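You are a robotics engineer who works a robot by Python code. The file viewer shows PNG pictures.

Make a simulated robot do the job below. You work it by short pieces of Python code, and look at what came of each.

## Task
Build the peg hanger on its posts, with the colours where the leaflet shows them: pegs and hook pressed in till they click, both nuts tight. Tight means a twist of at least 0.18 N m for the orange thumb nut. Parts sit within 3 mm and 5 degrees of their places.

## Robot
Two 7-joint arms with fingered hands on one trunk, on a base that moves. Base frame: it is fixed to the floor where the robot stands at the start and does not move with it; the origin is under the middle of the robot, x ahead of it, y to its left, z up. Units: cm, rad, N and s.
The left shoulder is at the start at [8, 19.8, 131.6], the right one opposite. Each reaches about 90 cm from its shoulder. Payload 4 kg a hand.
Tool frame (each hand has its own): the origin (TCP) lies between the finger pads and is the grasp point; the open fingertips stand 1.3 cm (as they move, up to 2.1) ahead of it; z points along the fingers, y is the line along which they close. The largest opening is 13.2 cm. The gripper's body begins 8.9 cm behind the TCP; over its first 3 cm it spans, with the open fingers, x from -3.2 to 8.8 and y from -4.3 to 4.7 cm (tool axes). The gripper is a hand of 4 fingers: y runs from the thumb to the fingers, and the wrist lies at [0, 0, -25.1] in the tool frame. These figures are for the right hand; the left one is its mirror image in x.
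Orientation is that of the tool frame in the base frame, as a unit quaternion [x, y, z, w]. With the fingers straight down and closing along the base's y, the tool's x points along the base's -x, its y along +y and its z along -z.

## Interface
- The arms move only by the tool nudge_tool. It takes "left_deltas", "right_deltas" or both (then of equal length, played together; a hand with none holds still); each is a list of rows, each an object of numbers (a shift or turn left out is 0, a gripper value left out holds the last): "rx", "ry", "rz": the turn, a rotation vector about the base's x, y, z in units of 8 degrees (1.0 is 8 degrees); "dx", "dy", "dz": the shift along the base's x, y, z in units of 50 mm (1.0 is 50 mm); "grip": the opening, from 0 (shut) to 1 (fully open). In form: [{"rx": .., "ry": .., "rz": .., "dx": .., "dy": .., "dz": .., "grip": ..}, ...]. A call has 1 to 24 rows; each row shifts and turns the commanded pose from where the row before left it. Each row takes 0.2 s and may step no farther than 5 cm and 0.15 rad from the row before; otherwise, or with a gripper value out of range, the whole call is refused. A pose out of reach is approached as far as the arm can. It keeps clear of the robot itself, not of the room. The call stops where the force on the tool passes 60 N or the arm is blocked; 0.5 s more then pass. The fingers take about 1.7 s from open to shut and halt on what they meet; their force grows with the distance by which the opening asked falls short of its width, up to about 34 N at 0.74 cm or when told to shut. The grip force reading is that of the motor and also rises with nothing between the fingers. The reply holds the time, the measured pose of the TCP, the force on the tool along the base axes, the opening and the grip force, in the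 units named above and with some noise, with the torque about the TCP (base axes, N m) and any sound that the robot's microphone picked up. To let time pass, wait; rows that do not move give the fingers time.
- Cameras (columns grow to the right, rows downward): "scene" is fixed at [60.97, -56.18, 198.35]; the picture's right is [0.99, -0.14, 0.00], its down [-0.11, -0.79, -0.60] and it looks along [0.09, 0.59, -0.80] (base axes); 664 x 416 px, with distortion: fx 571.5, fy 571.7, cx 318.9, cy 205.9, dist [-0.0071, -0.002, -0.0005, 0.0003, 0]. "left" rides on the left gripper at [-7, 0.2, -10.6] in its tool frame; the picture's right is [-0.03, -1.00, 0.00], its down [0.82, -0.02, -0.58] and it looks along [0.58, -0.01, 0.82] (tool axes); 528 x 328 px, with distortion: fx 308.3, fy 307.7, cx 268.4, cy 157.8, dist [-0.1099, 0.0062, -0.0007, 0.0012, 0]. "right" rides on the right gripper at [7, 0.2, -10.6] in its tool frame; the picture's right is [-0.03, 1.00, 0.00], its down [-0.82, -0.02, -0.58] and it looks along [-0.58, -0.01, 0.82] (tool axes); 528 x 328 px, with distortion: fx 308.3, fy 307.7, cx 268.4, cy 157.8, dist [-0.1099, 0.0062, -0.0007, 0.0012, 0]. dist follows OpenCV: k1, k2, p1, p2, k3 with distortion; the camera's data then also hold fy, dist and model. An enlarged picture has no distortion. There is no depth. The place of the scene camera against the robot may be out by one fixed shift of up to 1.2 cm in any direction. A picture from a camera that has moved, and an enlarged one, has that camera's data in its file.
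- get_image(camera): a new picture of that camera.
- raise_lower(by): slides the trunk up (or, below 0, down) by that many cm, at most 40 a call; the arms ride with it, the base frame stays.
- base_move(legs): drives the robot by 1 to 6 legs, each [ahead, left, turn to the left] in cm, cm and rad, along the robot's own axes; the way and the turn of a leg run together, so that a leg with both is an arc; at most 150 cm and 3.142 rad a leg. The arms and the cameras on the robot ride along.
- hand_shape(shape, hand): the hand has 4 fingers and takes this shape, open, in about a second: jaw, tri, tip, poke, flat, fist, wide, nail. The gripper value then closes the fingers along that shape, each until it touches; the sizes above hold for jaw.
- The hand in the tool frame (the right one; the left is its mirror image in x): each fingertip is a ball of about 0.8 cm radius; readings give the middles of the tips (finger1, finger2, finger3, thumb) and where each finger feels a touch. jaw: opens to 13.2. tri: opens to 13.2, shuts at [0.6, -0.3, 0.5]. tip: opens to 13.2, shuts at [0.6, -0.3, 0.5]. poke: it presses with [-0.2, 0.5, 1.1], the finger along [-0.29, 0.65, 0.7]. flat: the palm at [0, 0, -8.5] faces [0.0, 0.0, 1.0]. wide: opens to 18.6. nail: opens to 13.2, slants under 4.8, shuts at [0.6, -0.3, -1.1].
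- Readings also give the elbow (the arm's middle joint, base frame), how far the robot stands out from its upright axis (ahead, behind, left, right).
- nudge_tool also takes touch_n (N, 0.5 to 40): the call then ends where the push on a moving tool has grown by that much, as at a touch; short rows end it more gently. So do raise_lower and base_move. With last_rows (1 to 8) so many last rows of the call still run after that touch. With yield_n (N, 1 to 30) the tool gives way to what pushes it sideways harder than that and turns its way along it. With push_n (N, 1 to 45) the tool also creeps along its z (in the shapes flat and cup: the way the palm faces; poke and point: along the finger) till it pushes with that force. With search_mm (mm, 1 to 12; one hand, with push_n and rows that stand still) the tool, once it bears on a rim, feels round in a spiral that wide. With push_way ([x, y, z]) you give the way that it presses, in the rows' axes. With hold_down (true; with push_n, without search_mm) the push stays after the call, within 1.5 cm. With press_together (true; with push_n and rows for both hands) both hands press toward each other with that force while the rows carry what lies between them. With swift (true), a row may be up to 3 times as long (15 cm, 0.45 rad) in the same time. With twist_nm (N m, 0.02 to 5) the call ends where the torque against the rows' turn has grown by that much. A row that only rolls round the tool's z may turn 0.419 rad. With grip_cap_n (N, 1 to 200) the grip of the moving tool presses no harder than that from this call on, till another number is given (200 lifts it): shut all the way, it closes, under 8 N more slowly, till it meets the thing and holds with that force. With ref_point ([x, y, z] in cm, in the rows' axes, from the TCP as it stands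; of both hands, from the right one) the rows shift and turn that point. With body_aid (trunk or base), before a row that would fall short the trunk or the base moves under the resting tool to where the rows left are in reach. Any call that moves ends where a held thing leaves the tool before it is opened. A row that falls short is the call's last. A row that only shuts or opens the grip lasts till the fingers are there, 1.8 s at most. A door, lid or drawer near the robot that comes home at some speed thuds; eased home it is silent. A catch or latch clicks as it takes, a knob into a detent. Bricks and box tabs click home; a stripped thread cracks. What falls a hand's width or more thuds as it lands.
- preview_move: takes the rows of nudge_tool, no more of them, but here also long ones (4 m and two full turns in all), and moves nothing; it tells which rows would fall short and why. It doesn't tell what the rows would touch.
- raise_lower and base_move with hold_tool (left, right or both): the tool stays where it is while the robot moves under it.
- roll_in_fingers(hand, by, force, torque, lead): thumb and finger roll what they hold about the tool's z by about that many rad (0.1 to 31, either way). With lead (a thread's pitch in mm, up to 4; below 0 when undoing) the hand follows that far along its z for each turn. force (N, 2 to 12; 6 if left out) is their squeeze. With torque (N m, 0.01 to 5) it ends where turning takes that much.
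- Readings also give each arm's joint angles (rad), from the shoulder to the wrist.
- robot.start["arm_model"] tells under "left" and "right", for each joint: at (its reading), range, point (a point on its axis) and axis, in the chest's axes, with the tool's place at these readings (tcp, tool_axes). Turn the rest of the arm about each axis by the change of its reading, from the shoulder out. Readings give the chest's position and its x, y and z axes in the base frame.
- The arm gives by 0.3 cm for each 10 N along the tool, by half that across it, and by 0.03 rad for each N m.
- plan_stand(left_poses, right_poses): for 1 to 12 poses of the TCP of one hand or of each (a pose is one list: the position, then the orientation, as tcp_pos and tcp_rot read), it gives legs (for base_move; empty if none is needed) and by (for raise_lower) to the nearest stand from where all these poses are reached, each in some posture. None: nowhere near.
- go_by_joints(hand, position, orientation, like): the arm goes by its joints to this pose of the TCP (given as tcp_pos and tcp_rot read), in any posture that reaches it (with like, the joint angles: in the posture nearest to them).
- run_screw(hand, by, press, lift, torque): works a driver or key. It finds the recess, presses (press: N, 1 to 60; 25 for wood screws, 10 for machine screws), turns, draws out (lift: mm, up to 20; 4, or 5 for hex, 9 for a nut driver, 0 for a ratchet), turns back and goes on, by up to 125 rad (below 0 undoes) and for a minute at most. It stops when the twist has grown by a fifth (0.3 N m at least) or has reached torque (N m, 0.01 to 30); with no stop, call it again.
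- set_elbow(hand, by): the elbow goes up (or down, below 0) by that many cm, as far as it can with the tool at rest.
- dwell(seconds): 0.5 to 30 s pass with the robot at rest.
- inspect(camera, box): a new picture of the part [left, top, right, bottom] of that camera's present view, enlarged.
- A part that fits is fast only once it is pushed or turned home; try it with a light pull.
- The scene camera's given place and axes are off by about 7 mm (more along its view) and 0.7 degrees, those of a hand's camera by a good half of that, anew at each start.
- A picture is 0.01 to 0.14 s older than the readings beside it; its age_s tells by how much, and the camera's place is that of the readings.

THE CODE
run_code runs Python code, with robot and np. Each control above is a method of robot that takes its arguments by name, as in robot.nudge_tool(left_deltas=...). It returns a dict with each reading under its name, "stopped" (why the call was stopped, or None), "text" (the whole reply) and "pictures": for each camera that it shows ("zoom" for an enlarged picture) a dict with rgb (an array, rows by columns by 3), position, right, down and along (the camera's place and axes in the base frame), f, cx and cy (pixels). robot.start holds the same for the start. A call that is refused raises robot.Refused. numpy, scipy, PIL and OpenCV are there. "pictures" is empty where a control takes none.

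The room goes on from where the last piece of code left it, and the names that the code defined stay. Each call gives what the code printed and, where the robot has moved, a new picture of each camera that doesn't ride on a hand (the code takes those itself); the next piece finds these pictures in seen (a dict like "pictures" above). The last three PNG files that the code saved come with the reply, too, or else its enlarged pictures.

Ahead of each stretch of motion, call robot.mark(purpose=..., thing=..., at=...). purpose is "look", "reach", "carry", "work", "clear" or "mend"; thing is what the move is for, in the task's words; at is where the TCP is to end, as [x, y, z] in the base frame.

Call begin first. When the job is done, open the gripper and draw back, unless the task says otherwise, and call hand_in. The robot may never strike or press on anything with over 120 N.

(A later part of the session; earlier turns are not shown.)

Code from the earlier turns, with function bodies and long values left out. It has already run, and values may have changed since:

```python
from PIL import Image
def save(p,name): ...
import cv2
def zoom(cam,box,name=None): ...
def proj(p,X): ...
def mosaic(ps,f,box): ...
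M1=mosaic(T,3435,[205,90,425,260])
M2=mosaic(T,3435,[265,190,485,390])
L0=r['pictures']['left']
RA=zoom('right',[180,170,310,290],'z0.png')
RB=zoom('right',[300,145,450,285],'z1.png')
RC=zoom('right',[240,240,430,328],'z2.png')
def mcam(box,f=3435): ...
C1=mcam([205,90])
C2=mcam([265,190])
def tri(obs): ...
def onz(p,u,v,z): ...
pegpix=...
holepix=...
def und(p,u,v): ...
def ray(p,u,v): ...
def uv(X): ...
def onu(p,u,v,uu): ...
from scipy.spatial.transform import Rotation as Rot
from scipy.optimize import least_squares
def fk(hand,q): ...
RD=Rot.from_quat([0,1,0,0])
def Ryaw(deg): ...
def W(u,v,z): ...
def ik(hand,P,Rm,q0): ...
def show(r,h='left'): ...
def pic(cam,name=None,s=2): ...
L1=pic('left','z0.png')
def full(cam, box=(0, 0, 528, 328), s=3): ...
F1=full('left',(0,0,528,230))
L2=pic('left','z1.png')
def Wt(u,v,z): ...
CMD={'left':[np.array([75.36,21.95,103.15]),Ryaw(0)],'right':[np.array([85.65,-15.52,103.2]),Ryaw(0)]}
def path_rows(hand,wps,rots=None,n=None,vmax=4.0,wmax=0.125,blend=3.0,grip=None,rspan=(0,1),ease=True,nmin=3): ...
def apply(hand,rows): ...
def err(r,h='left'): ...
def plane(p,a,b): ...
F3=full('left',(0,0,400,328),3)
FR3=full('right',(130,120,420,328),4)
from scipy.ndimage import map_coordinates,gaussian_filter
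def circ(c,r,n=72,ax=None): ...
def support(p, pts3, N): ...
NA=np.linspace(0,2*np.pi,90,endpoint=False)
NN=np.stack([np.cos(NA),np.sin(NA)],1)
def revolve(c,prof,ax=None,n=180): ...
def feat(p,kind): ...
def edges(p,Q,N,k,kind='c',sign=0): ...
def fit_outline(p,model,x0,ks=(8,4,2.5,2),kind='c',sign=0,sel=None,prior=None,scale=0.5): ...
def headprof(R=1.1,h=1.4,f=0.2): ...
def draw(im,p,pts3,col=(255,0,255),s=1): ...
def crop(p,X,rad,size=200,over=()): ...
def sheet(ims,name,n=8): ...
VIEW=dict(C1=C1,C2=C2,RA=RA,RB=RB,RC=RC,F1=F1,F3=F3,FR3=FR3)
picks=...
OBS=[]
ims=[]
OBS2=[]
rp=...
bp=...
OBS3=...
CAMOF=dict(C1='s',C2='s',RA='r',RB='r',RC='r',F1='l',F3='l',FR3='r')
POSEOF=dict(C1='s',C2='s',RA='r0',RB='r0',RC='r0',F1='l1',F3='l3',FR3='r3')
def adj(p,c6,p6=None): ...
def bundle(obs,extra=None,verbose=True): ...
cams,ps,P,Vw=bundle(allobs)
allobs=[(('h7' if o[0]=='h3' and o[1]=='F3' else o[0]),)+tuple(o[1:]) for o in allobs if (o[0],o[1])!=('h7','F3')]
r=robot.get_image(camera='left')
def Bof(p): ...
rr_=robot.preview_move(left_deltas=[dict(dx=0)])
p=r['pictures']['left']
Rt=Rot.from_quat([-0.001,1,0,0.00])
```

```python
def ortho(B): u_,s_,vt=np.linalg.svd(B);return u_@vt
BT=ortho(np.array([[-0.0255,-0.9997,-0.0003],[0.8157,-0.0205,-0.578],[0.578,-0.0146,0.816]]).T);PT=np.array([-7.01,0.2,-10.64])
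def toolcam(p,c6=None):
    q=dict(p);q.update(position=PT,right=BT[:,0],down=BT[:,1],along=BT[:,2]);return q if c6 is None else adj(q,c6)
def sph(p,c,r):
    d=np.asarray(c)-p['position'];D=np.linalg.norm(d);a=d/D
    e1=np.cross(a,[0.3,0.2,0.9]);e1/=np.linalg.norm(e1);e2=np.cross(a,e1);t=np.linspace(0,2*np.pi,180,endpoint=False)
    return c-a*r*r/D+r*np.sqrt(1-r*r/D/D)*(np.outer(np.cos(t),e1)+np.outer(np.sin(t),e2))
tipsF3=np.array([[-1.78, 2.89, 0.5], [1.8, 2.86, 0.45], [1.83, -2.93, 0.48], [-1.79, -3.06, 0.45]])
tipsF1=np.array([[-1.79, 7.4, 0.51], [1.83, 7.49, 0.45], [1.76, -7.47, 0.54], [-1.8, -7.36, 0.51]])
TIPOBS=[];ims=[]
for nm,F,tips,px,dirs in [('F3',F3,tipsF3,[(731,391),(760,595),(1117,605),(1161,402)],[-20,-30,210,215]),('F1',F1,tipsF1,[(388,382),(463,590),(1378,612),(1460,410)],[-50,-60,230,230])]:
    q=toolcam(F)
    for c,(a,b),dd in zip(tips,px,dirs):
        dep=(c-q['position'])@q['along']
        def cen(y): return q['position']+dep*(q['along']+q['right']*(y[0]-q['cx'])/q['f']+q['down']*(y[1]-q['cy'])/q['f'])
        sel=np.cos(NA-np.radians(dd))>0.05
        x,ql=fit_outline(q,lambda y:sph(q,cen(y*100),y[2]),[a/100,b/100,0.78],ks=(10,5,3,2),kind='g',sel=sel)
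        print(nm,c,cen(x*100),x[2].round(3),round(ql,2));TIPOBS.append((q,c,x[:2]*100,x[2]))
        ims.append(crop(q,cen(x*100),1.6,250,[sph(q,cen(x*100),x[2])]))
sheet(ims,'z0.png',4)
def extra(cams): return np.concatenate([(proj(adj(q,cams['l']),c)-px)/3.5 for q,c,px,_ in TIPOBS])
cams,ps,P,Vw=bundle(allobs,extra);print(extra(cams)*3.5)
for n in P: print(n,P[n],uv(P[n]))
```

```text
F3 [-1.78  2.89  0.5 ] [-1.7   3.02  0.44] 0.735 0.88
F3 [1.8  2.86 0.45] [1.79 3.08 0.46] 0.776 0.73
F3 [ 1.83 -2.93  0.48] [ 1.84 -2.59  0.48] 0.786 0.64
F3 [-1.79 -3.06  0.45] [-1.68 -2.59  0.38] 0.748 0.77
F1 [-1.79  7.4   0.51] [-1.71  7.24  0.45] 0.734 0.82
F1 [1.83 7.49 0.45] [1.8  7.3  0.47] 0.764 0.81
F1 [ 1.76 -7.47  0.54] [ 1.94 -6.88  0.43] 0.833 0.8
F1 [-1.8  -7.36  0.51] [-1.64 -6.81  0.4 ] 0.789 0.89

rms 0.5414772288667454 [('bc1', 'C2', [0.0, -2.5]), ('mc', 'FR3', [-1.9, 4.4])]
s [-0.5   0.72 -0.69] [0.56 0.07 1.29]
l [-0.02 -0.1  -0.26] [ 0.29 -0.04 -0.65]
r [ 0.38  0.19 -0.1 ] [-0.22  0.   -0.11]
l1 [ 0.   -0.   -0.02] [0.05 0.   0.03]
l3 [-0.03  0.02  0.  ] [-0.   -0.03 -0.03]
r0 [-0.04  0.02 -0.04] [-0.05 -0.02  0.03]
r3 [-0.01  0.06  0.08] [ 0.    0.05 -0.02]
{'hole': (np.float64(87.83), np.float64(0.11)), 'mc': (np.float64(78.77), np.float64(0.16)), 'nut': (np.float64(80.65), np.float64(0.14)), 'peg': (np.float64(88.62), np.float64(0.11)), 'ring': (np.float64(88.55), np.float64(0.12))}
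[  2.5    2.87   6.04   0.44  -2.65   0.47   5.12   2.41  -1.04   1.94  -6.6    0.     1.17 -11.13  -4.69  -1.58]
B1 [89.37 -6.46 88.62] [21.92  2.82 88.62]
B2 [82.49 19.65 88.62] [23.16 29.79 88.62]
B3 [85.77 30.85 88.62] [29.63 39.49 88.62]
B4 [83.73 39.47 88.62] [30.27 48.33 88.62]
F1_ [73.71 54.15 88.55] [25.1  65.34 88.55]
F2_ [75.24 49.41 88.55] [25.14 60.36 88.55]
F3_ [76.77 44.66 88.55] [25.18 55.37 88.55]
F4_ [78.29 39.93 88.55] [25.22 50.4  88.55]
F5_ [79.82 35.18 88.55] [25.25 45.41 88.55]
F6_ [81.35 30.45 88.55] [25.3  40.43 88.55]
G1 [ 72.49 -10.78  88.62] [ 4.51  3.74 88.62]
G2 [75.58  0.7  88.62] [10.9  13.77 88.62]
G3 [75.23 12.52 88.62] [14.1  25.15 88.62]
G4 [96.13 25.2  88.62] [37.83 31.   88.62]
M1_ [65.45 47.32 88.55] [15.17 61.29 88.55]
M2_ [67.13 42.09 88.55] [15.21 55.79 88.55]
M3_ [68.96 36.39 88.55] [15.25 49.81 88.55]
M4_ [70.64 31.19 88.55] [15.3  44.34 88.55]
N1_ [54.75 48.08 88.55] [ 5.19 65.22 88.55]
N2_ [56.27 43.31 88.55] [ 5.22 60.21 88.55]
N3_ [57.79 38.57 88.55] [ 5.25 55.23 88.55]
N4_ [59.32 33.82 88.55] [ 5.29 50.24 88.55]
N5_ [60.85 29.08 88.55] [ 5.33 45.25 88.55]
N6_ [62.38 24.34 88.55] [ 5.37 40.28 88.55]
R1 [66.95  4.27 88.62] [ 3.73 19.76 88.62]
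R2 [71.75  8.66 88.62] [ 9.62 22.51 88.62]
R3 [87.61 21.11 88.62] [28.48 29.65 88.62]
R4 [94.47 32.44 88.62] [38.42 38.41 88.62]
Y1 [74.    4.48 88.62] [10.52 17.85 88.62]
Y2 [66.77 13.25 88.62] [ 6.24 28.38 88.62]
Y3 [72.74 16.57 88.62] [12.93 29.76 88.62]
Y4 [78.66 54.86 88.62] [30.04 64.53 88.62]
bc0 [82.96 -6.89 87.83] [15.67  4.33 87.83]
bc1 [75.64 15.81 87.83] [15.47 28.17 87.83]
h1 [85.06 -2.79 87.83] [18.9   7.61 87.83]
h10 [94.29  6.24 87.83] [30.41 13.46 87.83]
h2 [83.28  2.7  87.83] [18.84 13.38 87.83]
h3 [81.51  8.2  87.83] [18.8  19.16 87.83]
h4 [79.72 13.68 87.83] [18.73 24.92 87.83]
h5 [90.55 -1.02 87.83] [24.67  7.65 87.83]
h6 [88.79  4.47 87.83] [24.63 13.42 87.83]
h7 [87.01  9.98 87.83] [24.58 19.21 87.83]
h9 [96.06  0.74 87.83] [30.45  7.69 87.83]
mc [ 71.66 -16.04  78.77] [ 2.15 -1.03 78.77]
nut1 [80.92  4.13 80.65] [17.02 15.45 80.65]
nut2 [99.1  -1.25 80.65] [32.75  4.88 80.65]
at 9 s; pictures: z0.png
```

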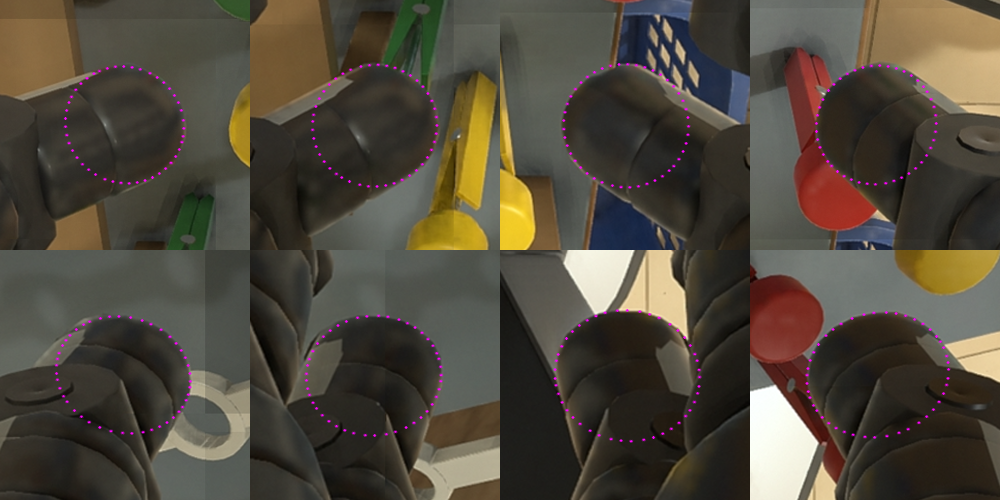

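```python
CL=cams['l'].copy()
th=np.radians(17.8);U=np.array([np.cos(th),np.sin(th),0]);V=np.array([-np.sin(th),np.cos(th),0])
q=toolcam(F3,CL);print(q['position'])
def onx(q,a,b,x): d=ray(q,a,b);return q['position']+d*(x-q['position'][0])/d[0]
for a,b,x in [(571,384,-2.7),(349,536,-2.8),(1269,420,-2.7),(627,626,0.9),(1246,641,0.9)]: print(onx(q,a,b,x))
q=toolcam(F1,CL)
for a,b,x in [(303,399,-2.7),(225,561,-2.8),(1542,434,-2.7)]: print(onx(q,a,b,x))
def T3(*o): X,res=tri([(Vw[v],a,b) for v,a,b in o]);return uv(X),res
print('hook tip',T3(('C2',427,772),('RA',352,219),('FR3',809,560)))
print('hook base top',T3(('C2',449,879),('RA',306,152),('FR3',759,412)))
print('peg foot G1',T3(('C2',394,1022),('RA',233,68),('FR3',797,250)),'R1',T3(('C2',188,662),('RB',208,30),('FR3',1014,504),('F3',1090,333)))
print('board leg foot',T3(('C2',665,879),('FR3',537,400)))
print('stud R top',T3(('C1',644,672),('F1',869,334),('F3',749,884)),'base',T3(('C1',643,697),('F1',869,312),('F3',754,858)))
print('post near-right lip corner',T3(('C1',384,845),('F1',1034,608),('F3',1081,803)))
print('end bar corner',T3(('C1',393,813),('F1',1002,596),('F3',1056,845)))
c1=Vw['C1']
print('stud L top',uv(onz(c1,323,129,90.1)),'bar corners',[uv(onz(c1,a,b,88.5)) for a,b in [(393,813),(372,772),(884,580),(906,618),(77,215),(544,66)]])
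print('bridge',[uv(onz(c1,a,b,79.6)) for a,b in [(718,161),(1057,658),(724,137),(693,147),(1096,677),(1052,693)]],[uv(onz(c1,888,289,z)) for z in (83,84,85,86)])
print('board',[uv(onz(Vw['C2'],a,b,87.83)) for a,b in [(376,263),(685,783),(1253,523),(906,53)]])
for n in P: print(n,uv(P[n]),end='; ')
hk=uv(tri([(Vw['C2'],449,879),(Vw['RA'],306,152),(Vw['FR3'],759,412)])[0])
sheet([crop(Vw[v],Wt(hk[0],hk[1],85),7,500) for v in ('C2','RA','FR3')],'z0.png')
```

```text
[ -7.42  -0.08 -11.15]
[-2.7   4.32 -1.23]
[-2.8   5.06 -4.56]
[-2.7  -3.73 -1.67]
[ 0.9   4.28 -1.29]
[ 0.9  -4.32 -1.29]
[-2.7   6.92 -1.79]
[-2.8   5.74 -4.96]
[-2.7  -6.96 -1.82]
hook tip (array([ 7.98,  8.57, 87.11]), array([0.06, 0.03, 0.04]))
hook base top (array([ 7.97,  6.37, 82.65]), array([0.03, 0.03, 0.06]))
peg foot G1 (array([ 4.55,  3.66, 79.26]), array([0.02, 0.08, 0.09])) R1 (array([ 3.79, 19.65, 79.35]), array([0.03, 0.21, 0.12, 0.26]))
board leg foot (array([15.81,  4.22, 79.48]), array([0.09, 0.09]))
stud R top (array([15.59, 36.23, 90.01]), array([0.05, 0.04, 0.05])) base (array([15.62, 36.26, 88.65]), array([0.17, 0.07, 0.13]))
post near-right lip corner (array([ 3.59, 34.14, 88.11]), array([0.19, 0.19, 0.27]))
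end bar corner (array([ 4.54, 35.17, 88.7 ]), array([0.05, 0.12, 0.12]))
stud L top [15.63 69.07 90.1 ] bar corners [array([ 4.54, 35.27, 88.5 ]), array([ 4.55, 37.38, 88.5 ]), array([26.89, 37.34, 88.5 ]), array([26.78, 35.25, 88.5 ]), array([ 4.43, 70.23, 88.5 ]), array([26.77, 70.17, 88.5 ])]
bridge [array([35.42, 69.36, 79.6 ]), array([35.43, 36.38, 79.6 ]), array([36.4, 70.7, 79.6]), array([34.75, 70.72, 79.6 ]), array([36.45, 34.78, 79.6 ]), array([34.32, 34.84, 79.6 ])] [array([37.24, 55.8 , 83.  ]), array([36.74, 55.  , 84.  ]), array([36.24, 54.2 , 85.  ]), array([35.75, 53.4 , 86.  ])]
board [array([15.62, 27.96, 87.83]), array([15.72,  4.13, 87.83]), array([39.49,  4.18, 87.83]), array([39.31, 27.94, 87.83])]
B1 [21.94  2.66 88.62]; B2 [23.37 29.62 88.62]; B3 [29.91 39.28 88.62]; B4 [30.6  48.12 88.62]; F1_ [25.56 65.16 88.55]; F2_ [25.56 60.18 88.55]; F3_ [25.56 55.19 88.55]; F4_ [25.57 50.22 88.55]; F5_ [25.57 45.23 88.55]; F6_ [25.58 40.26 88.55]; G1 [ 4.54  3.71 88.62]; G2 [11.   13.7  88.62]; G3 [14.27 25.05 88.62]; G4 [38.05 30.74 88.62]; M1_ [15.6  61.18 88.55]; M2_ [15.6  55.69 88.55]; M3_ [15.6  49.7  88.55]; M4_ [15.61 44.23 88.55]; N1_ [ 5.64 65.18 88.55]; N2_ [ 5.64 60.17 88.55]; N3_ [ 5.64 55.19 88.55]; N4_ [ 5.64 50.2  88.55]; N5_ [ 5.65 45.22 88.55]; N6_ [ 5.65 40.24 88.55]; R1 [ 3.87 19.73 88.62]; R2 [ 9.78 22.45 88.62]; R3 [28.68 29.45 88.62]; R4 [38.69 38.14 88.62]; Y1 [10.64 17.77 88.62]; Y2 [ 6.44 28.33 88.62]; Y3 [13.13 29.67 88.62]; Y4 [30.48 64.32 88.62]; bc0 [15.7   4.22 87.83]; bc1 [15.67 28.06 87.83]; h1 [18.95  7.48 87.83]; h10 [30.5  13.25 87.83]; h2 [18.93 13.25 87.83]; h3 [18.93 19.02 87.83]; h4 [18.91 24.79 87.83]; h5 [24.72  7.48 87.83]; h6 [24.72 13.25 87.83]; h7 [24.72 19.03 87.83]; h9 [30.51  7.48 87.83]; mc [ 2.14 -1.05 78.77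]; nut1 [17.12 15.33 80.65]; nut2 [32.79  4.65 80.65];
at 9 s; pictures: z0.png
```

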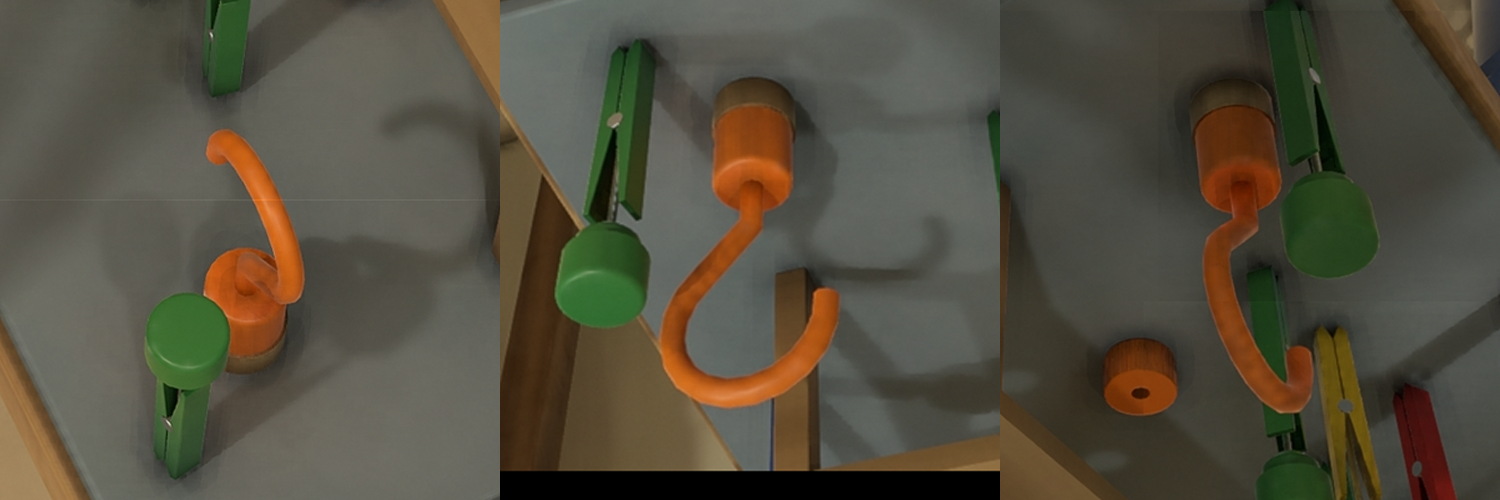

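```python
PEG={k:uv(P[k]) for k in pegpix};RING={k[:-1]:uv(P[k]) for k in P if k.endswith('_')}
ZT=88.62;ZR=88.55;ZM=79.1
def finger_pts(ty):
    ph=np.radians(np.interp(ty,[0.8,2.98,7.4],[47,37,-11]));T=np.array([ty,0.5]);D=T+2.22*np.array([np.sin(ph),-np.cos(ph)])
    Pp=np.array([np.interp(ty,[0.8,2.98,7.4],[4.4,5.06,5.74]),np.interp(ty,[0.8,2.98,7.4],[-4.3,-4.56,-4.96])]);Bs=np.array([3.4,-8.9])
    out=[(*(T+(D-T)*t),0.8) for t in (0,.25,.5,.75)]+[(*D,1.1)]+[(*(D+(Pp-D)*t),0.95) for t in (.25,.5,.75)]+[(*Pp,1.25)]+[(*(Pp+(Bs-Pp)*t),1.1) for t in (.25,.5,.75,1)]
    return np.array(out)
def hand_spheres(near,far):
    S=[]
    for x,tys in ((-1.8,near),(1.8,far)):
        for ty in tys:
            f=finger_pts(ty)
            for s in (1,-1): S.append(np.c_[np.full(len(f),x),s*f[:,0],f[:,1],f[:,2]])
    S.append(np.array([[-7.4,0,-11.1,2.2],[-5,0,-13,2],[0,2,-11.5,3.4],[0,-2,-11.5,3.4],[0,0,-16,4.5],[0,0,-21,5],[0,0,-26,6]]))
    return np.vstack(S)
def Rtab(psi,al=0):  # orientation in table axes; psi: direction of the camera side from u; al: lean toward the camera side
    return Rot.from_euler('z',psi,degrees=True)*Rot.from_euler('y',al,degrees=True)*RD
def Rb(psi,al=0): return Rot.from_euler('z',th)*Rtab(psi,al)
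PINCH=np.array([-1.8,0,0.5])
def d_cyl(X,c,r,z0,z1):
    a=np.hypot(X[:,0]-c[0],X[:,1]-c[1])-r;b=np.maximum(z0-X[:,2],X[:,2]-z1)
    return np.where((a>0)&(b>0),np.hypot(a,b),np.maximum(a,b))
def d_box(X,lo,hi):
    d=np.maximum(np.array(lo)-X,X-np.array(hi));return np.linalg.norm(np.maximum(d,0),axis=1)+np.minimum(d.max(1),0)
ARC=np.array([[7.97,6.37+2.2*np.cos(a),87.2+2.2*np.sin(a)] for a in np.radians(np.arange(-10,250,10))])
def obst(X,pegs,mounted=(),hook=True):
    D={k:d_cyl(X,PEG[k],1.1,ZM,ZT) for k in pegs}
    for k in mounted: D['m'+k]=d_cyl(X,RING[k],1.1,ZM+1.5,ZR+1.5)
    D['board']=d_box(X,[15.65,4.15,87.2],[39.45,28.0,87.85])
    D['legs']=np.min([d_box(X,[a,b,ZM],[a+1.3,b+1.3,87.5]) for a in (15.65,38.15) for b in (4.15,26.7)],0)
    if hook: D['hook']=np.minimum(np.linalg.norm(X[:,None]-ARC[None],axis=2).min(1)-0.3,d_cyl(X,[7.97,6.37],1.15,ZM,82.7))
    D['bars']=np.min([d_box(X,[4.5,b,87.9],[26.8,b+2.1,88.6]) for b in (35.2,68.1)],0)
    D['posts']=np.min([d_box(X,[a,b,ZM],[a+3.6,b+3.6,88.6]) for a in (3.7,23.9) for b in (34.3,67.5)],0)
    D['rails']=np.min([d_box(X,[a-.55,36,87.9],[a+.55,69,88.5]) for a in (5.64,15.6,25.57)],0)
    D['rings']=np.min([d_cyl(X,c,1.33,87.7,ZR) for c in RING.values()],0)
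    D['studs']=np.min([d_cyl(X,[15.6,b],0.3,88,90.1) for b in (36.25,69.15)],0)
    D['leaflet']=47.5+(X[:,2]-79)*0.3-X[:,0]
    D['shelf']=d_box(X,[44,-10,118],[70,70,127])
    return D
HS=hand_spheres([2.45,1.9],[2.45,1.95,1.5])
def clear(c,psi,al,pegs,mounted=(),hs=HS,skip=()):
    R=Rtab(psi,al);X=R.apply(hs[:,:3]-PINCH)+c;D=obst(X,pegs,mounted)
    m={k:(d-hs[:,3]).min() for k,d in D.items() if k not in skip};k=min(m,key=m.get);return m[k],k
def scan(k,left,als=(0,8,15)):
    c=np.r_[PEG[k][:2],ZT-0.6]
    for al in als:
        res=[(psi,*clear(c,psi,al,[j for j in left if j!=k])) for psi in range(-360,0,10)]
        res.sort(key=lambda t:-t[1]);print(k,al,[(a,round(b,2),n) for a,b,n in res[:5]])
left=list(PEG)
for k in ['G2','G1','G3','G4']: scan(k,left)
left=[k for k in PEG if k[0]!='G']
for k in left: scan(k,left,(0,8))
```

```text
G2 0 [(-300, np.float64(1.2), 'board'), (-290, np.float64(1.05), 'board'), (-310, np.float64(1.0), 'Y1'), (-280, np.float64(0.96), 'hook'), (-270, np.float64(0.62), 'hook')]
G2 8 [(-300, np.float64(1.12), 'board'), (-290, np.float64(0.99), 'board'), (-280, np.float64(0.94), 'board'), (-310, np.float64(0.82), 'Y1'), (-270, np.float64(0.78), 'hook')]
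G2 15 [(-300, np.float64(1.03), 'board'), (-260, np.float64(0.95), 'board'), (-290, np.float64(0.93), 'board'), (-270, np.float64(0.89), 'board'), (-280, np.float64(0.88), 'board')]
G1 0 [(-350, np.float64(2.64), 'hook'), (-340, np.float64(2.52), 'hook'), (-330, np.float64(2.21), 'hook'), (-360, np.float64(2.05), 'hook'), (-320, np.float64(1.88), 'hook')]
G1 8 [(-340, np.float64(2.52), 'hook'), (-350, np.float64(2.41), 'hook'), (-330, np.float64(2.21), 'hook'), (-320, np.float64(1.88), 'hook'), (-360, np.float64(1.82), 'hook')]
G1 15 [(-340, np.float64(2.52), 'hook'), (-350, np.float64(2.21), 'hook'), (-330, np.float64(2.21), 'hook'), (-320, np.float64(1.88), 'hook'), (-360, np.float64(1.62), 'hook')]
G3 0 [(-340, np.float64(-0.27), 'R2'), (-330, np.float64(-0.57), 'board'), (-350, np.float64(-0.62), 'R2'), (-320, np.float64(-0.63), 'board'), (-310, np.float64(-0.63), 'board')]
G3 8 [(-190, np.float64(-0.13), 'board'), (-180, np.float64(-0.13), 'board'), (-200, np.float64(-0.23), 'board'), (-160, np.float64(-0.23), 'board'), (-170, np.float64(-0.24), 'Y3')]
G3 15 [(-190, np.float64(0.05), 'Y3'), (-180, np.float64(-0.14), 'Y3'), (-200, np.float64(-0.23), 'board'), (-160, np.float64(-0.23), 'board'), (-20, np.float64(-0.24), 'R2')]
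G4 0 [(-80, np.float64(1.17), 'shelf'), (-70, np.float64(1.08), 'board'), (-90, np.float64(0.89), 'shelf'), (-60, np.float64(0.67), 'board'), (-100, np.float64(0.63), 'shelf')]
G4 8 [(-110, np.float64(1.31), 'board'), (-100, np.float64(1.18), 'shelf'), (-90, np.float64(0.9), 'shelf'), (-120, np.float64(0.89), 'board'), (-80, np.float64(0.61), 'shelf')]
G4 15 [(-100, np.float64(1.65), 'board'), (-110, np.float64(1.27), 'board'), (-90, np.float64(1.12), 'shelf'), (-120, np.float64(0.88), 'board'), (-130, np.float64(0.43), 'board')]
Y1 0 [(-300, np.float64(1.41), 'board'), (-290, np.float64(1.24), 'board'), (-280, np.float64(1.14), 'board'), (-270, np.float64(1.11), 'board'), (-310, np.float64(0.84), 'R1')]
Y1 8 [(-300, np.float64(1.32), 'board'), (-290, np.float64(1.18), 'board'), (-260, np.float64(1.15), 'board'), (-280, np.float64(1.1), 'board'), (-270, np.float64(1.09), 'board')]
R1 0 [(-350, np.float64(3.72), 'Y2'), (-340, np.float64(3.64), 'Y1'), (-360, np.float64(3.34), 'Y2'), (-10, np.float64(3.12), 'Y2'), (-330, np.float64(2.99), 'Y1')]
R1 8 [(-350, np.float64(3.56), 'Y2'), (-340, np.float64(3.4), 'Y1'), (-360, np.float64(3.23), 'Y2'), (-10, np.float64(3.06), 'R2'), (-330, np.float64(2.77), 'Y1')]
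R2 0 [(-50, np.float64(1.07), 'R1'), (-80, np.float64(0.88), 'Y2'), (-60, np.float64(0.83), 'R1'), (-70, np.float64(0.83), 'R1'), (-130, np.float64(0.74), 'board')]
R2 8 [(-50, np.float64(1.18), 'R1'), (-80, np.float64(0.92), 'Y2'), (-130, np.float64(0.89), 'Y1'), (-60, np.float64(0.88), 'R1'), (-70, np.float64(0.79), 'R1')]
Y2 0 [(-350, np.float64(1.35), 'posts'), (-360, np.float64(1.29), 'posts'), (-90, np.float64(1.22), 'Y3'), (-250, np.float64(1.16), 'Y3'), (-320, np.float64(1.15), 'R2')]
Y2 8 [(-90, np.float64(1.31), 'Y3'), (-350, np.float64(1.3), 'R2'), (-360, np.float64(1.29), 'posts'), (-240, np.float64(1.27), 'Y3'), (-320, np.float64(1.23), 'R2')]
Y3 0 [(-350, np.float64(0.97), 'bars'), (-360, np.float64(0.92), 'bars'), (-90, np.float64(0.88), 'board'), (-340, np.float64(0.85), 'R2'), (-80, np.float64(0.64), 'bars')]
Y3 8 [(-350, np.float64(0.92), 'bars'), (-360, np.float64(0.91), 'bars'), (-10, np.float64(0.89), 'bars'), (-90, np.float64(0.88), 'board'), (-340, np.float64(0.81), 'board')]
B1 0 [(-270, np.float64(0.7), 'board'), (-280, np.float64(0.27), 'board'), (-260, np.float64(0.27), 'board'), (-250, np.float64(-0.13), 'board'), (-290, np.float64(-0.13), 'board')]
B1 8 [(-270, np.float64(0.7), 'board'), (-280, np.float64(0.27), 'board'), (-260, np.float64(0.27), 'board'), (-100, np.float64(-0.13), 'board'), (-90, np.float64(-0.13), 'board')]
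B2 0 [(-100, np.float64(0.12), 'R3'), (-90, np.float64(0.07), 'R3'), (-110, np.float64(0.0), 'board'), (-80, np.float64(-0.15), 'posts'), (-120, np.float64(-0.37), 'board')]
B2 8 [(-100, np.float64(0.16), 'R3'), (-90, np.float64(0.05), 'R3'), (-110, np.float64(0.0), 'board'), (-80, np.float64(-0.06), 'posts'), (-290, np.float64(-0.13), 'board')]
R3 0 [(-80, np.float64(0.18), 'B2'), (-90, np.float64(0.07), 'B2'), (-100, np.float64(0.0), 'posts'), (-70, np.float64(-0.16), 'board'), (-110, np.float64(-0.32), 'posts')]
R3 8 [(-80, np.float64(0.24), 'board'), (-90, np.float64(0.07), 'B2'), (-100, np.float64(0.07), 'B2'), (-280, np.float64(-0.13), 'board'), (-270, np.float64(-0.13), 'board')]
R4 0 [(-360, np.float64(1.92), 'shelf'), (-350, np.float64(1.9), 'shelf'), (-10, np.float64(1.9), 'shelf'), (-340, np.float64(1.82), 'shelf'), (-20, np.float64(1.82), 'shelf')]
R4 8 [(-180, np.float64(2.02), 'shelf'), (-190, np.float64(1.99), 'shelf'), (-170, np.float64(1.99), 'shelf'), (-200, np.float64(1.91), 'shelf'), (-160, np.float64(1.91), 'shelf')]
B3 0 [(-170, np.float64(1.94), 'posts'), (-160, np.float64(1.61), 'rings'), (-180, np.float64(1.54), 'posts'), (-150, np.float64(1.13), 'rails'), (-190, np.float64(0.98), 'posts')]
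B3 8 [(-170, np.float64(1.87), 'posts'), (-160, np.float64(1.45), 'rails'), (-180, np.float64(1.32), 'posts'), (-150, np.float64(0.95), 'rings'), (-190, np.float64(0.77), 'posts')]
B4 0 [(-180, np.float64(2.79), 'rings'), (-170, np.float64(2.37), 'rings'), (-190, np.float64(2.23), 'rings'), (-160, np.float64(1.82), 'rings'), (-200, np.float64(1.63), 'rings')]
B4 8 [(-180, np.float64(2.57), 'rings'), (-170, np.float64(2.15), 'rings'), (-190, np.float64(2.01), 'rings'), (-160, np.float64(1.6), 'rings'), (-200, np.float64(1.41), 'rings')]
Y4 0 [(-180, np.float64(2.07), 'posts'), (-190, np.float64(2.07), 'rings'), (-200, np.float64(1.5), 'rings'), (-170, np.float64(1.48), 'posts'), (-210, np.float64(1.03), 'rings')]
Y4 8 [(-180, np.float64(1.85), 'posts'), (-190, np.float64(1.85), 'rings'), (-200, np.float64(1.31), 'rings'), (-170, np.float64(1.26), 'posts'), (-210, np.float64(0.89), 'rings')]
at 9 s; pictures: none, as the robot has not moved
```

```python
left=list(PEG)
c=np.r_[PEG['G1'][:2],ZT-0.6]
print([(psi,round(clear(c,psi,0,[j for j in left if j!='G1'])[0],2)) for psi in range(-130,-10,10)])
HSn=hand_spheres([2.25,1.9],[2.25,1.9,1.55])
for k,lf in [('G3',left),('B2',[k for k in PEG if k[0]!='G'])]:
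  for al in (0,8,12,15,20):
    c=np.r_[PEG[k][:2],ZT-0.5]
    res=[(psi,*clear(c,psi,al,[j for j in lf if j!=k],hs=HSn)) for psi in range(-360,0,4)];res.sort(key=lambda t:-t[1])
    print(k,al,[(a,float(round(b,2)),n) for a,b,n in res[:5]])
for h,m in [('M3',[]),('M2',['M3']),('F1',['F2','M1','M2']),('F6',['F5','M4']),('N1',['N2'])]:
    c=np.r_[RING[h][:2],ZR+1.5-0.6]
    for al in (0,6):
        print(h,al,[(psi,float(round(clear(c,psi,al,[],m)[0],2)),clear(c,psi,al,[],m)[1]) for psi in ((-60,-75,-90,-105,-120,-135,-150) if h!='F6' else (-300,-270,-240,-225,-210))])
```

```text
[(-130, np.float64(-0.47)), (-120, np.float64(-0.54)), (-110, np.float64(-0.72)), (-100, np.float64(-1.08)), (-90, np.float64(-0.95)), (-80, np.float64(-0.58)), (-70, np.float64(-0.7)), (-60, np.float64(-0.92)), (-50, np.float64(-0.79)), (-40, np.float64(-0.38)), (-30, np.float64(0.17)), (-20, np.float64(0.77))]
G3 0 [(-340, -0.26, 'R2'), (-336, -0.26, 'board'), (-332, -0.38, 'board'), (-344, -0.43, 'R2'), (-328, -0.47, 'board')]
G3 8 [(-196, -0.03, 'board'), (-192, -0.03, 'board'), (-188, -0.03, 'board'), (-184, -0.03, 'board'), (-180, -0.03, 'board')]
G3 12 [(-188, 0.16, 'Y3'), (-192, 0.15, 'board'), (-184, 0.09, 'Y3'), (-180, 0.06, 'Y3'), (-196, 0.01, 'board')]
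G3 15 [(-192, 0.15, 'board'), (-188, 0.11, 'Y3'), (-184, 0.06, 'Y3'), (-180, 0.04, 'Y3'), (-196, 0.01, 'board')]
G3 20 [(-192, 0.1, 'Y3'), (-188, 0.03, 'Y3'), (-196, 0.01, 'board'), (-16, 0.01, 'board'), (-352, 0.0, 'R2')]
B2 0 [(-104, 0.31, 'board'), (-100, 0.26, 'R3'), (-96, 0.22, 'R3'), (-92, 0.2, 'R3'), (-88, 0.19, 'posts')]
B2 8 [(-104, 0.31, 'board'), (-100, 0.3, 'R3'), (-96, 0.23, 'R3'), (-92, 0.2, 'R3'), (-88, 0.19, 'R3')]
B2 12 [(-100, 0.32, 'R3'), (-104, 0.31, 'board'), (-96, 0.24, 'R3'), (-268, 0.22, 'board'), (-264, 0.22, 'board')]
B2 15 [(-260, 0.4, 'board'), (-100, 0.33, 'R3'), (-264, 0.32, 'R3'), (-256, 0.31, 'board'), (-104, 0.31, 'board')]
B2 20 [(-260, 0.46, 'board'), (-100, 0.35, 'R3'), (-264, 0.34, 'R3'), (-256, 0.31, 'board'), (-104, 0.28, 'board')]
M3 0 [(-60, 0.15, 'rails'), (-75, 0.15, 'rails'), (-90, 0.27, 'rings'), (-105, 0.15, 'rails'), (-120, 0.15, 'rails'), (-135, 0.19, 'rails'), (-150, 0.23, 'rails')]
M3 6 [(-60, 0.27, 'rings'), (-75, 0.27, 'rings'), (-90, 0.27, 'rings'), (-105, 0.27, 'rings'), (-120, 0.27, 'rings'), (-135, 0.27, 'rings'), (-150, 0.23, 'rails')]
M2 0 [(-60, 0.1, 'rings'), (-75, 0.15, 'rails'), (-90, 0.27, 'rings'), (-105, 0.15, 'rails'), (-120, 0.1, 'rings'), (-135, 0.11, 'rings'), (-150, 0.23, 'rails')]
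M2 6 [(-60, 0.27, 'rings'), (-75, 0.27, 'rings'), (-90, 0.27, 'rings'), (-105, 0.27, 'rings'), (-120, 0.27, 'rings'), (-135, 0.27, 'rings'), (-150, 0.23, 'rails')]
F1 0 [(-60, 0.05, 'bars'), (-75, 0.05, 'bars'), (-90, 0.05, 'bars'), (-105, 0.05, 'bars'), (-120, 0.05, 'bars'), (-135, 0.05, 'bars'), (-150, 0.05, 'posts')]
F1 6 [(-60, 0.27, 'rings'), (-75, 0.27, 'rings'), (-90, 0.27, 'rings'), (-105, 0.27, 'rings'), (-120, 0.27, 'rings'), (-135, 0.25, 'posts'), (-150, 0.08, 'posts')]
F6 0 [(-300, 0.05, 'bars'), (-270, 0.05, 'bars'), (-240, 0.05, 'bars'), (-225, 0.05, 'bars'), (-210, 0.05, 'posts')]
F6 6 [(-300, 0.27, 'rings'), (-270, 0.27, 'rings'), (-240, 0.27, 'rings'), (-225, 0.26, 'posts'), (-210, 0.08, 'posts')]
N1 0 [(-60, 0.05, 'bars'), (-75, 0.05, 'bars'), (-90, 0.05, 'bars'), (-105, 0.05, 'bars'), (-120, 0.05, 'bars'), (-135, 0.05, 'bars'), (-150, 0.05, 'bars')]
N1 6 [(-60, 0.27, 'rings'), (-75, 0.27, 'rings'), (-90, 0.27, 'rings'), (-105, 0.27, 'rings'), (-120, 0.27, 'rings'), (-135, 0.23, 'posts'), (-150, 0.07, 'posts')]
at 9 s; pictures: none, as the robot has not moved
```

```python
PSI=[-90.4,0.0]
def tcp_for(c_uv,psi,al=0): return Wt(*c_uv)-Rb(psi,al).apply(PINCH)
def ori_rows(hand,rows,f,rspan=(0,1)):
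    """put the turn of f(s) (s from 0 to 1) into the rows"""
    n=len(rows);w=np.minimum(1,np.minimum((np.arange(n)+0.8)/2.2,(n-np.arange(n)-0.3)/2.7));s=np.r_[0,np.cumsum(w)]/w.sum()
    s=np.clip((s-rspan[0])/(rspan[1]-rspan[0]),0,1);Rs=[f(t) for t in s]
    for i,row in enumerate(rows):
        d=np.degrees((Rs[i+1]*Rs[i].inv()).as_rotvec())/8;row.update(rx=float(d[0]),ry=float(d[1]),rz=float(d[2]))
    return rows
def plan(wps,psi=None,al=None,grip=None,rspan=(0,1),blend=3.0,vmax=4.0,nmin=3):
    psi=PSI[0] if psi is None else psi;al=PSI[1] if al is None else al
    R0c=CMD['left'][1];off=(R0c*Rb(*PSI).inv()).as_rotvec();a0,b0=PSI
    f=lambda t:Rot.from_rotvec(off*(1-t))*Rb(a0+(psi-a0)*t,b0+(al-b0)*t)
    n=len(path_rows('left',wps,vmax=vmax,blend=blend,nmin=nmin))
    while True:
        rows=ori_rows('left',path_rows('left',wps,n=n,blend=blend,grip=grip),f,rspan)
        mx=max(np.radians(8*np.linalg.norm([w['rx'],w['ry'],w['rz']])) for w in rows)
        if mx<=0.147 or n>=24: break
        n+=1
    return rows,mx>0.147,[psi,al]
def go(wps,psi=None,al=None,preview=True,**kw):
    kk={k:kw.pop(k) for k in list(kw) if k in('touch_n','grip_cap_n')}
    rows,swift,ps_=plan(wps,psi,al,**kw)
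    if preview:
        t=robot.preview_move(left_deltas=rows)['text'].split('\n')[0]
        if 'every row' not in t: raise RuntimeError(t)
    if swift: kk['swift']=True
    r=robot.nudge_tool(left_deltas=rows,**kk);apply('left',rows);PSI[:]=ps_
    if r['stopped']: print('STOPPED',r['text'])
    return r
def toolpose(p):
    R=ortho(Bof(p))@BT.T;return p['position']-R@PT,Rot.from_matrix(R)
def look(box,name=None):
    p=zoom('left',box,name);q=adj(p,CL);q['tp'],q['tR']=toolpose(p);return q
def boxat(X,half=44):
    p=adj(pic('left'),CL);c=proj(p,X);x=(c-[p['cx'],p['cy']])/p['f'];c=np.array([p['cx'],p['cy']])+x*(1-0.1099*(x@x))*p['f']
    hx,hy=half,half*328/528;a=np.clip(c[0]-hx,0,528-2*hx);b=np.clip(c[1]-hy,0,328-2*hy)
    return [int(a),int(b),int(a+2*hx),int(b+2*hy)]
def find_head(k,z=None,name='z0.png'):
    z=ZT if z is None else z
    X0=Wt(PEG[k][0],PEG[k][1],z);q=look(boxat(X0-[0,0,.5],80))
    x,ql=fit_outline(q,lambda y:revolve([y[0],y[1],z],headprof(1.1,1.5),n=90),X0[:2],ks=(22,12,6,3,2))
    x2,ql2=fit_outline(q,lambda y:revolve([y[0],y[1],z],headprof(y[2],1.5),n=90),[*x,1.1],ks=(3,2))
    X=np.r_[x,z];Image.fromarray(crop(q,X-[0,0,.5],3.0,400,[revolve(X,headprof(1.1,1.5))])).save(name)
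    pin=q['tp']+q['tR'].apply(PINCH)
    print(k,'head',uv(X),'map',PEG[k],'R',x2[2].round(3),'q',round(ql,2),'in tool',q['tR'].inv().apply(X-q['tp']),'tool-cmd',q['tp']-CMD['left'][0])
    return X,pin,ql,q
tg=tcp_for([*PEG['G1'][:2],ZT+3.6],-320)
robot.mark(purpose='reach',thing='green peg',at=list(tg-[0,0,4.2]))
r=go([tg+[0,0,4],tg],-320,0,grip=3.6/13.2,rspan=(0,0.92));show(r);print(err(r),r['left_fingertips'],r['left_joint angles'])
X,pin,ql,q=find_head('G1');pic('left','z1.png');zoom('right',[230,130,400,328],'z2.png');
```

```text
{'clock': 14.6, 'stopped': None, 'tcp_pos': [71.37, -12.65, 92.74], 'tcp_rot': [-0.483, 0.876, 0.003, -0.001], 'force': [-0.3, -0.5, 0.6], 'ft_torque': [0.01, -0.05, 0.0], 'finger_gap': 3.63, 'grasp_force': 0.1}
(array([-0.16, -0.34,  0.02]), array([ 0.25,  0.27, -0.06])) [[-1.74, 2.6, 0.44], [1.86, 2.62, 0.54], [1.81, -2.64, 0.49], [-1.85, -2.65, 0.51]] [-0.637, -0.377, 1.141, 1.173, 1.004, -2.527, -2.061]
G1 head [ 4.46  3.51 88.62] map [ 4.54  3.71 88.62] R 1.12 q 0.48 in tool [-2.02 -0.08  4.2 ] tool-cmd [-0.18 -0.37  0.1 ]
at 15 s; pictures: scene, z0.png, z1.png, z2.png
```

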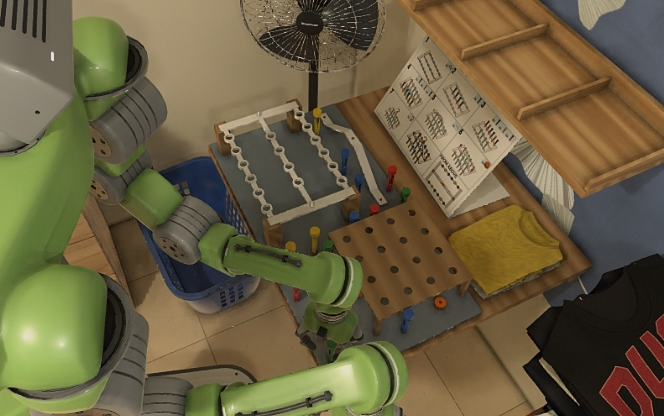

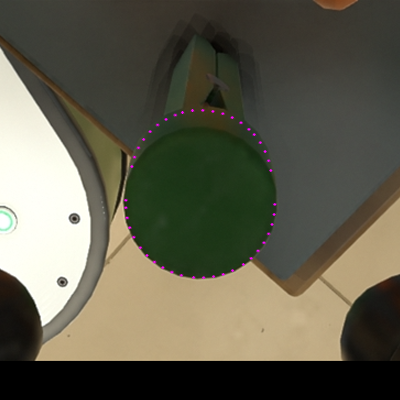

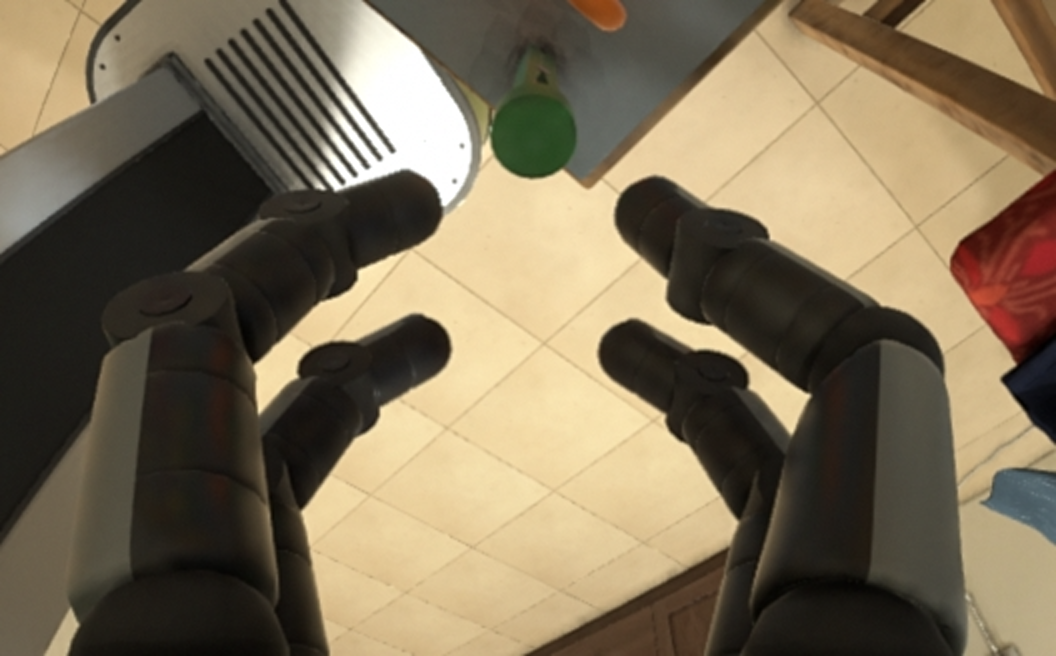

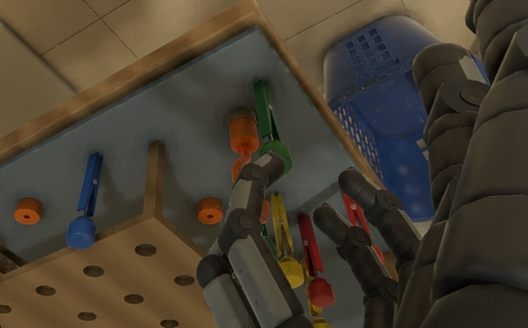

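```python
X,pin,ql,q=find_head('G1')
d=X-[0,0,0.6]-pin;print('delta',d)
t=CMD['left'][0]+d
r=go([t+[0,0,2.0],t],vmax=1.5,blend=1.0);show(r);print(err(r))
X2,pin,ql,q=find_head('G1');print('left to do',X2-[0,0,.6]-pin);pic('left','z1.png');zoom('right',[280,170,380,270],'z2.png');
```

```text
G1 head [ 4.46  3.51 88.62] map [ 4.54  3.71 88.62] R 1.12 q 0.51 in tool [-2.02 -0.07  4.2 ] tool-cmd [-0.18 -0.37  0.1 ]
delta [ 0.17  0.16 -4.3 ]
{'clock': 16.0, 'stopped': None, 'tcp_pos': [71.41, -12.39, 88.58], 'tcp_rot': [-0.484, 0.875, 0.003, 0.0], 'force': [0.4, -0.1, -0.2], 'ft_torque': [-0.01, 0.04, 0.0], 'finger_gap': 3.63, 'grasp_force': 0.2}
(array([-0.29, -0.24,  0.16]), array([0.3 , 0.17, 0.1 ]))
G1 head [ 4.48  3.6  88.62] map [ 4.54  3.71 88.62] R 1.115 q 0.52 in tool [-1.87 -0.16 -0.15] tool-cmd [-0.37 -0.25  0.04]
left to do [ 0.17 -0.03  0.05]
at 16 s; pictures: scene, z0.png, z1.png, z2.png
```

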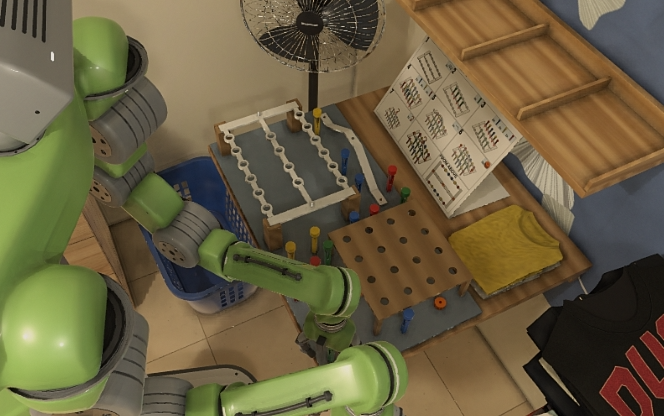

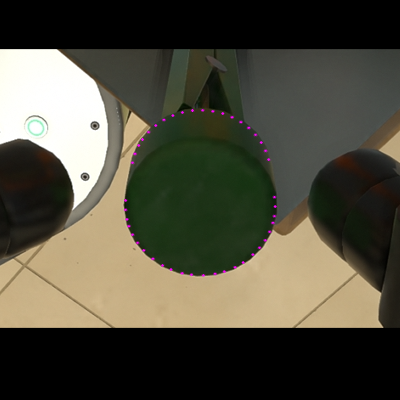

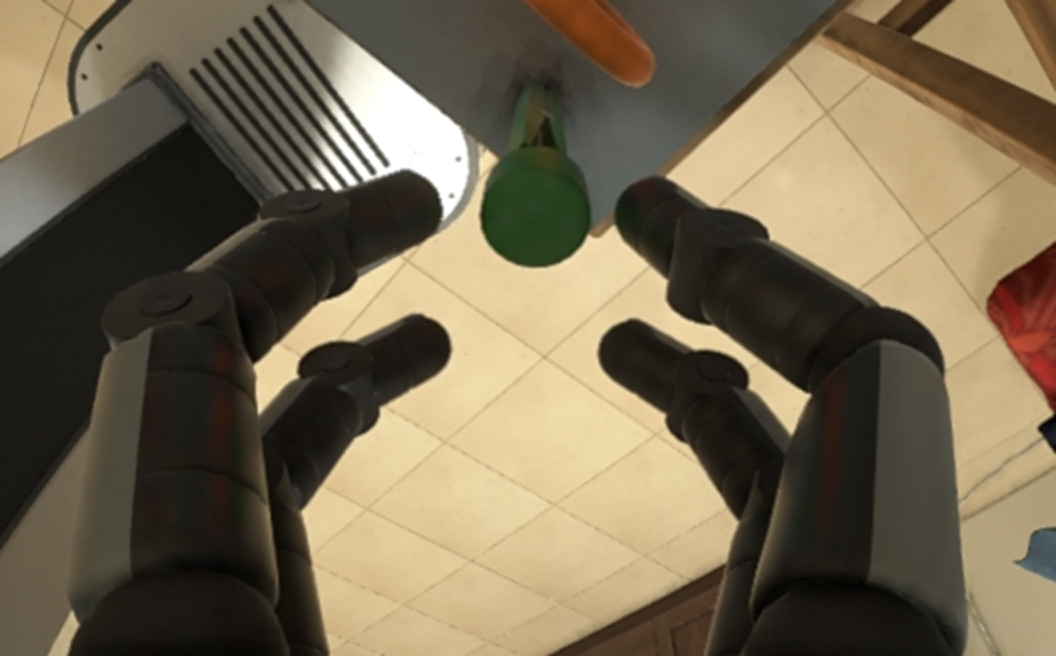

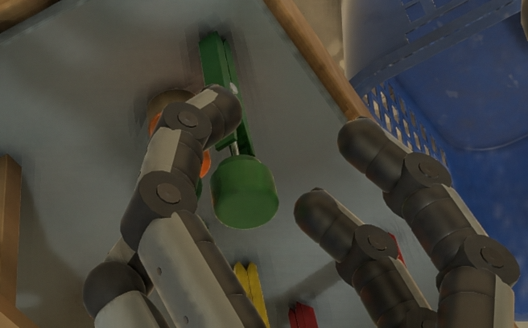

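```python
def raw(rows,**kw):
    r=robot.nudge_tool(left_deltas=rows,**kw);apply('left',rows)
    return r
def sh(d,**k): return dict(dx=float(d[0]/5),dy=float(d[1]/5),dz=float(d[2]/5),**k)
d=X2-[0,0,.6]-pin
r=raw([sh(d),dict(grip=1.55/13.2)],grip_cap_n=20);print(r['text']);print(err(r))
X2,pin,ql,q=find_head('G1');pic('left','z1.png');zoom('right',[280,170,380,270],'z2.png');
```

```text
clock: 17.3
left_tcp_pos: [71.5, -12.3, 88.69]
left_tcp_rot: [-0.484, 0.875, 0.003, 0.0]
left_force: [-0.2, 0.2, 1.2]
left_ft_torque: [0.02, 0.0, 0.0]
left_finger_gap: 2.08
left_grasp_force: 20.0
left_shape: tip
left_fingertips: [[-1.77, 1.57, 0.29], [1.82, 0.68, -0.04], [1.78, -0.46, -0.04], [-1.81, -1.6, 0.38]]
left_touch: [[-1.79, 1.04, 0.39], -, -, [-1.67, -1.22, 0.38]]
left_joint angles: [-0.627, -0.33, 0.983, 1.206, 0.888, -2.372, -2.187]
left_elbow: [46.84, 5.64, 108.45]
right_tcp_pos: [72.98, -31.3, 100.65]
right_tcp_rot: [-0.607, 0.795, -0.001, 0.002]
right_force: [-1.4, 0.7, -0.4]
right_ft_torque: [-0.05, 0.01, -0.02]
right_finger_gap: 13.17
right_grasp_force: 0.0
right_shape: jaw
right_fingertips: [[1.79, 7.38, 0.56], [-1.78, 7.42, 0.49], [-1.82, -7.38, 0.48], [1.76, -7.36, 0.41]]
right_joint angles: [0.052, -0.791, 1.641, 1.187, 1.939, 2.761, -0.99]
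right_elbow: [44.08, -29.92, 115.29]
left joints allow a turn about the tool's z of: [0.873, -5.411]
trunk travel left (down, up): [-76.7, 7.3]
robot x, y, heading: [33.14, -9.81, 0.003]
stands out: [48.8, 27.5, 31.1, 30.8]
chest position: [33.05, -10.04, 135.47]
chest axes: [[1.0, 0.0001, -0.0013], [-0.0001, 1.0, 0.0005], [0.0013, -0.0005, 1.0]]
(array([-0.37, -0.12,  0.22]), array([0.3 , 0.17, 0.1 ]))
G1 head [ 4.59  3.41 88.62] map [ 4.54  3.71 88.62] R 1.123 q 0.49 in tool [-1.64 -0.08 -0.08] tool-cmd [-0.18 -0.22  0.06]
at 17 s; pictures: scene, z0.png, z1.png, z2.png
```

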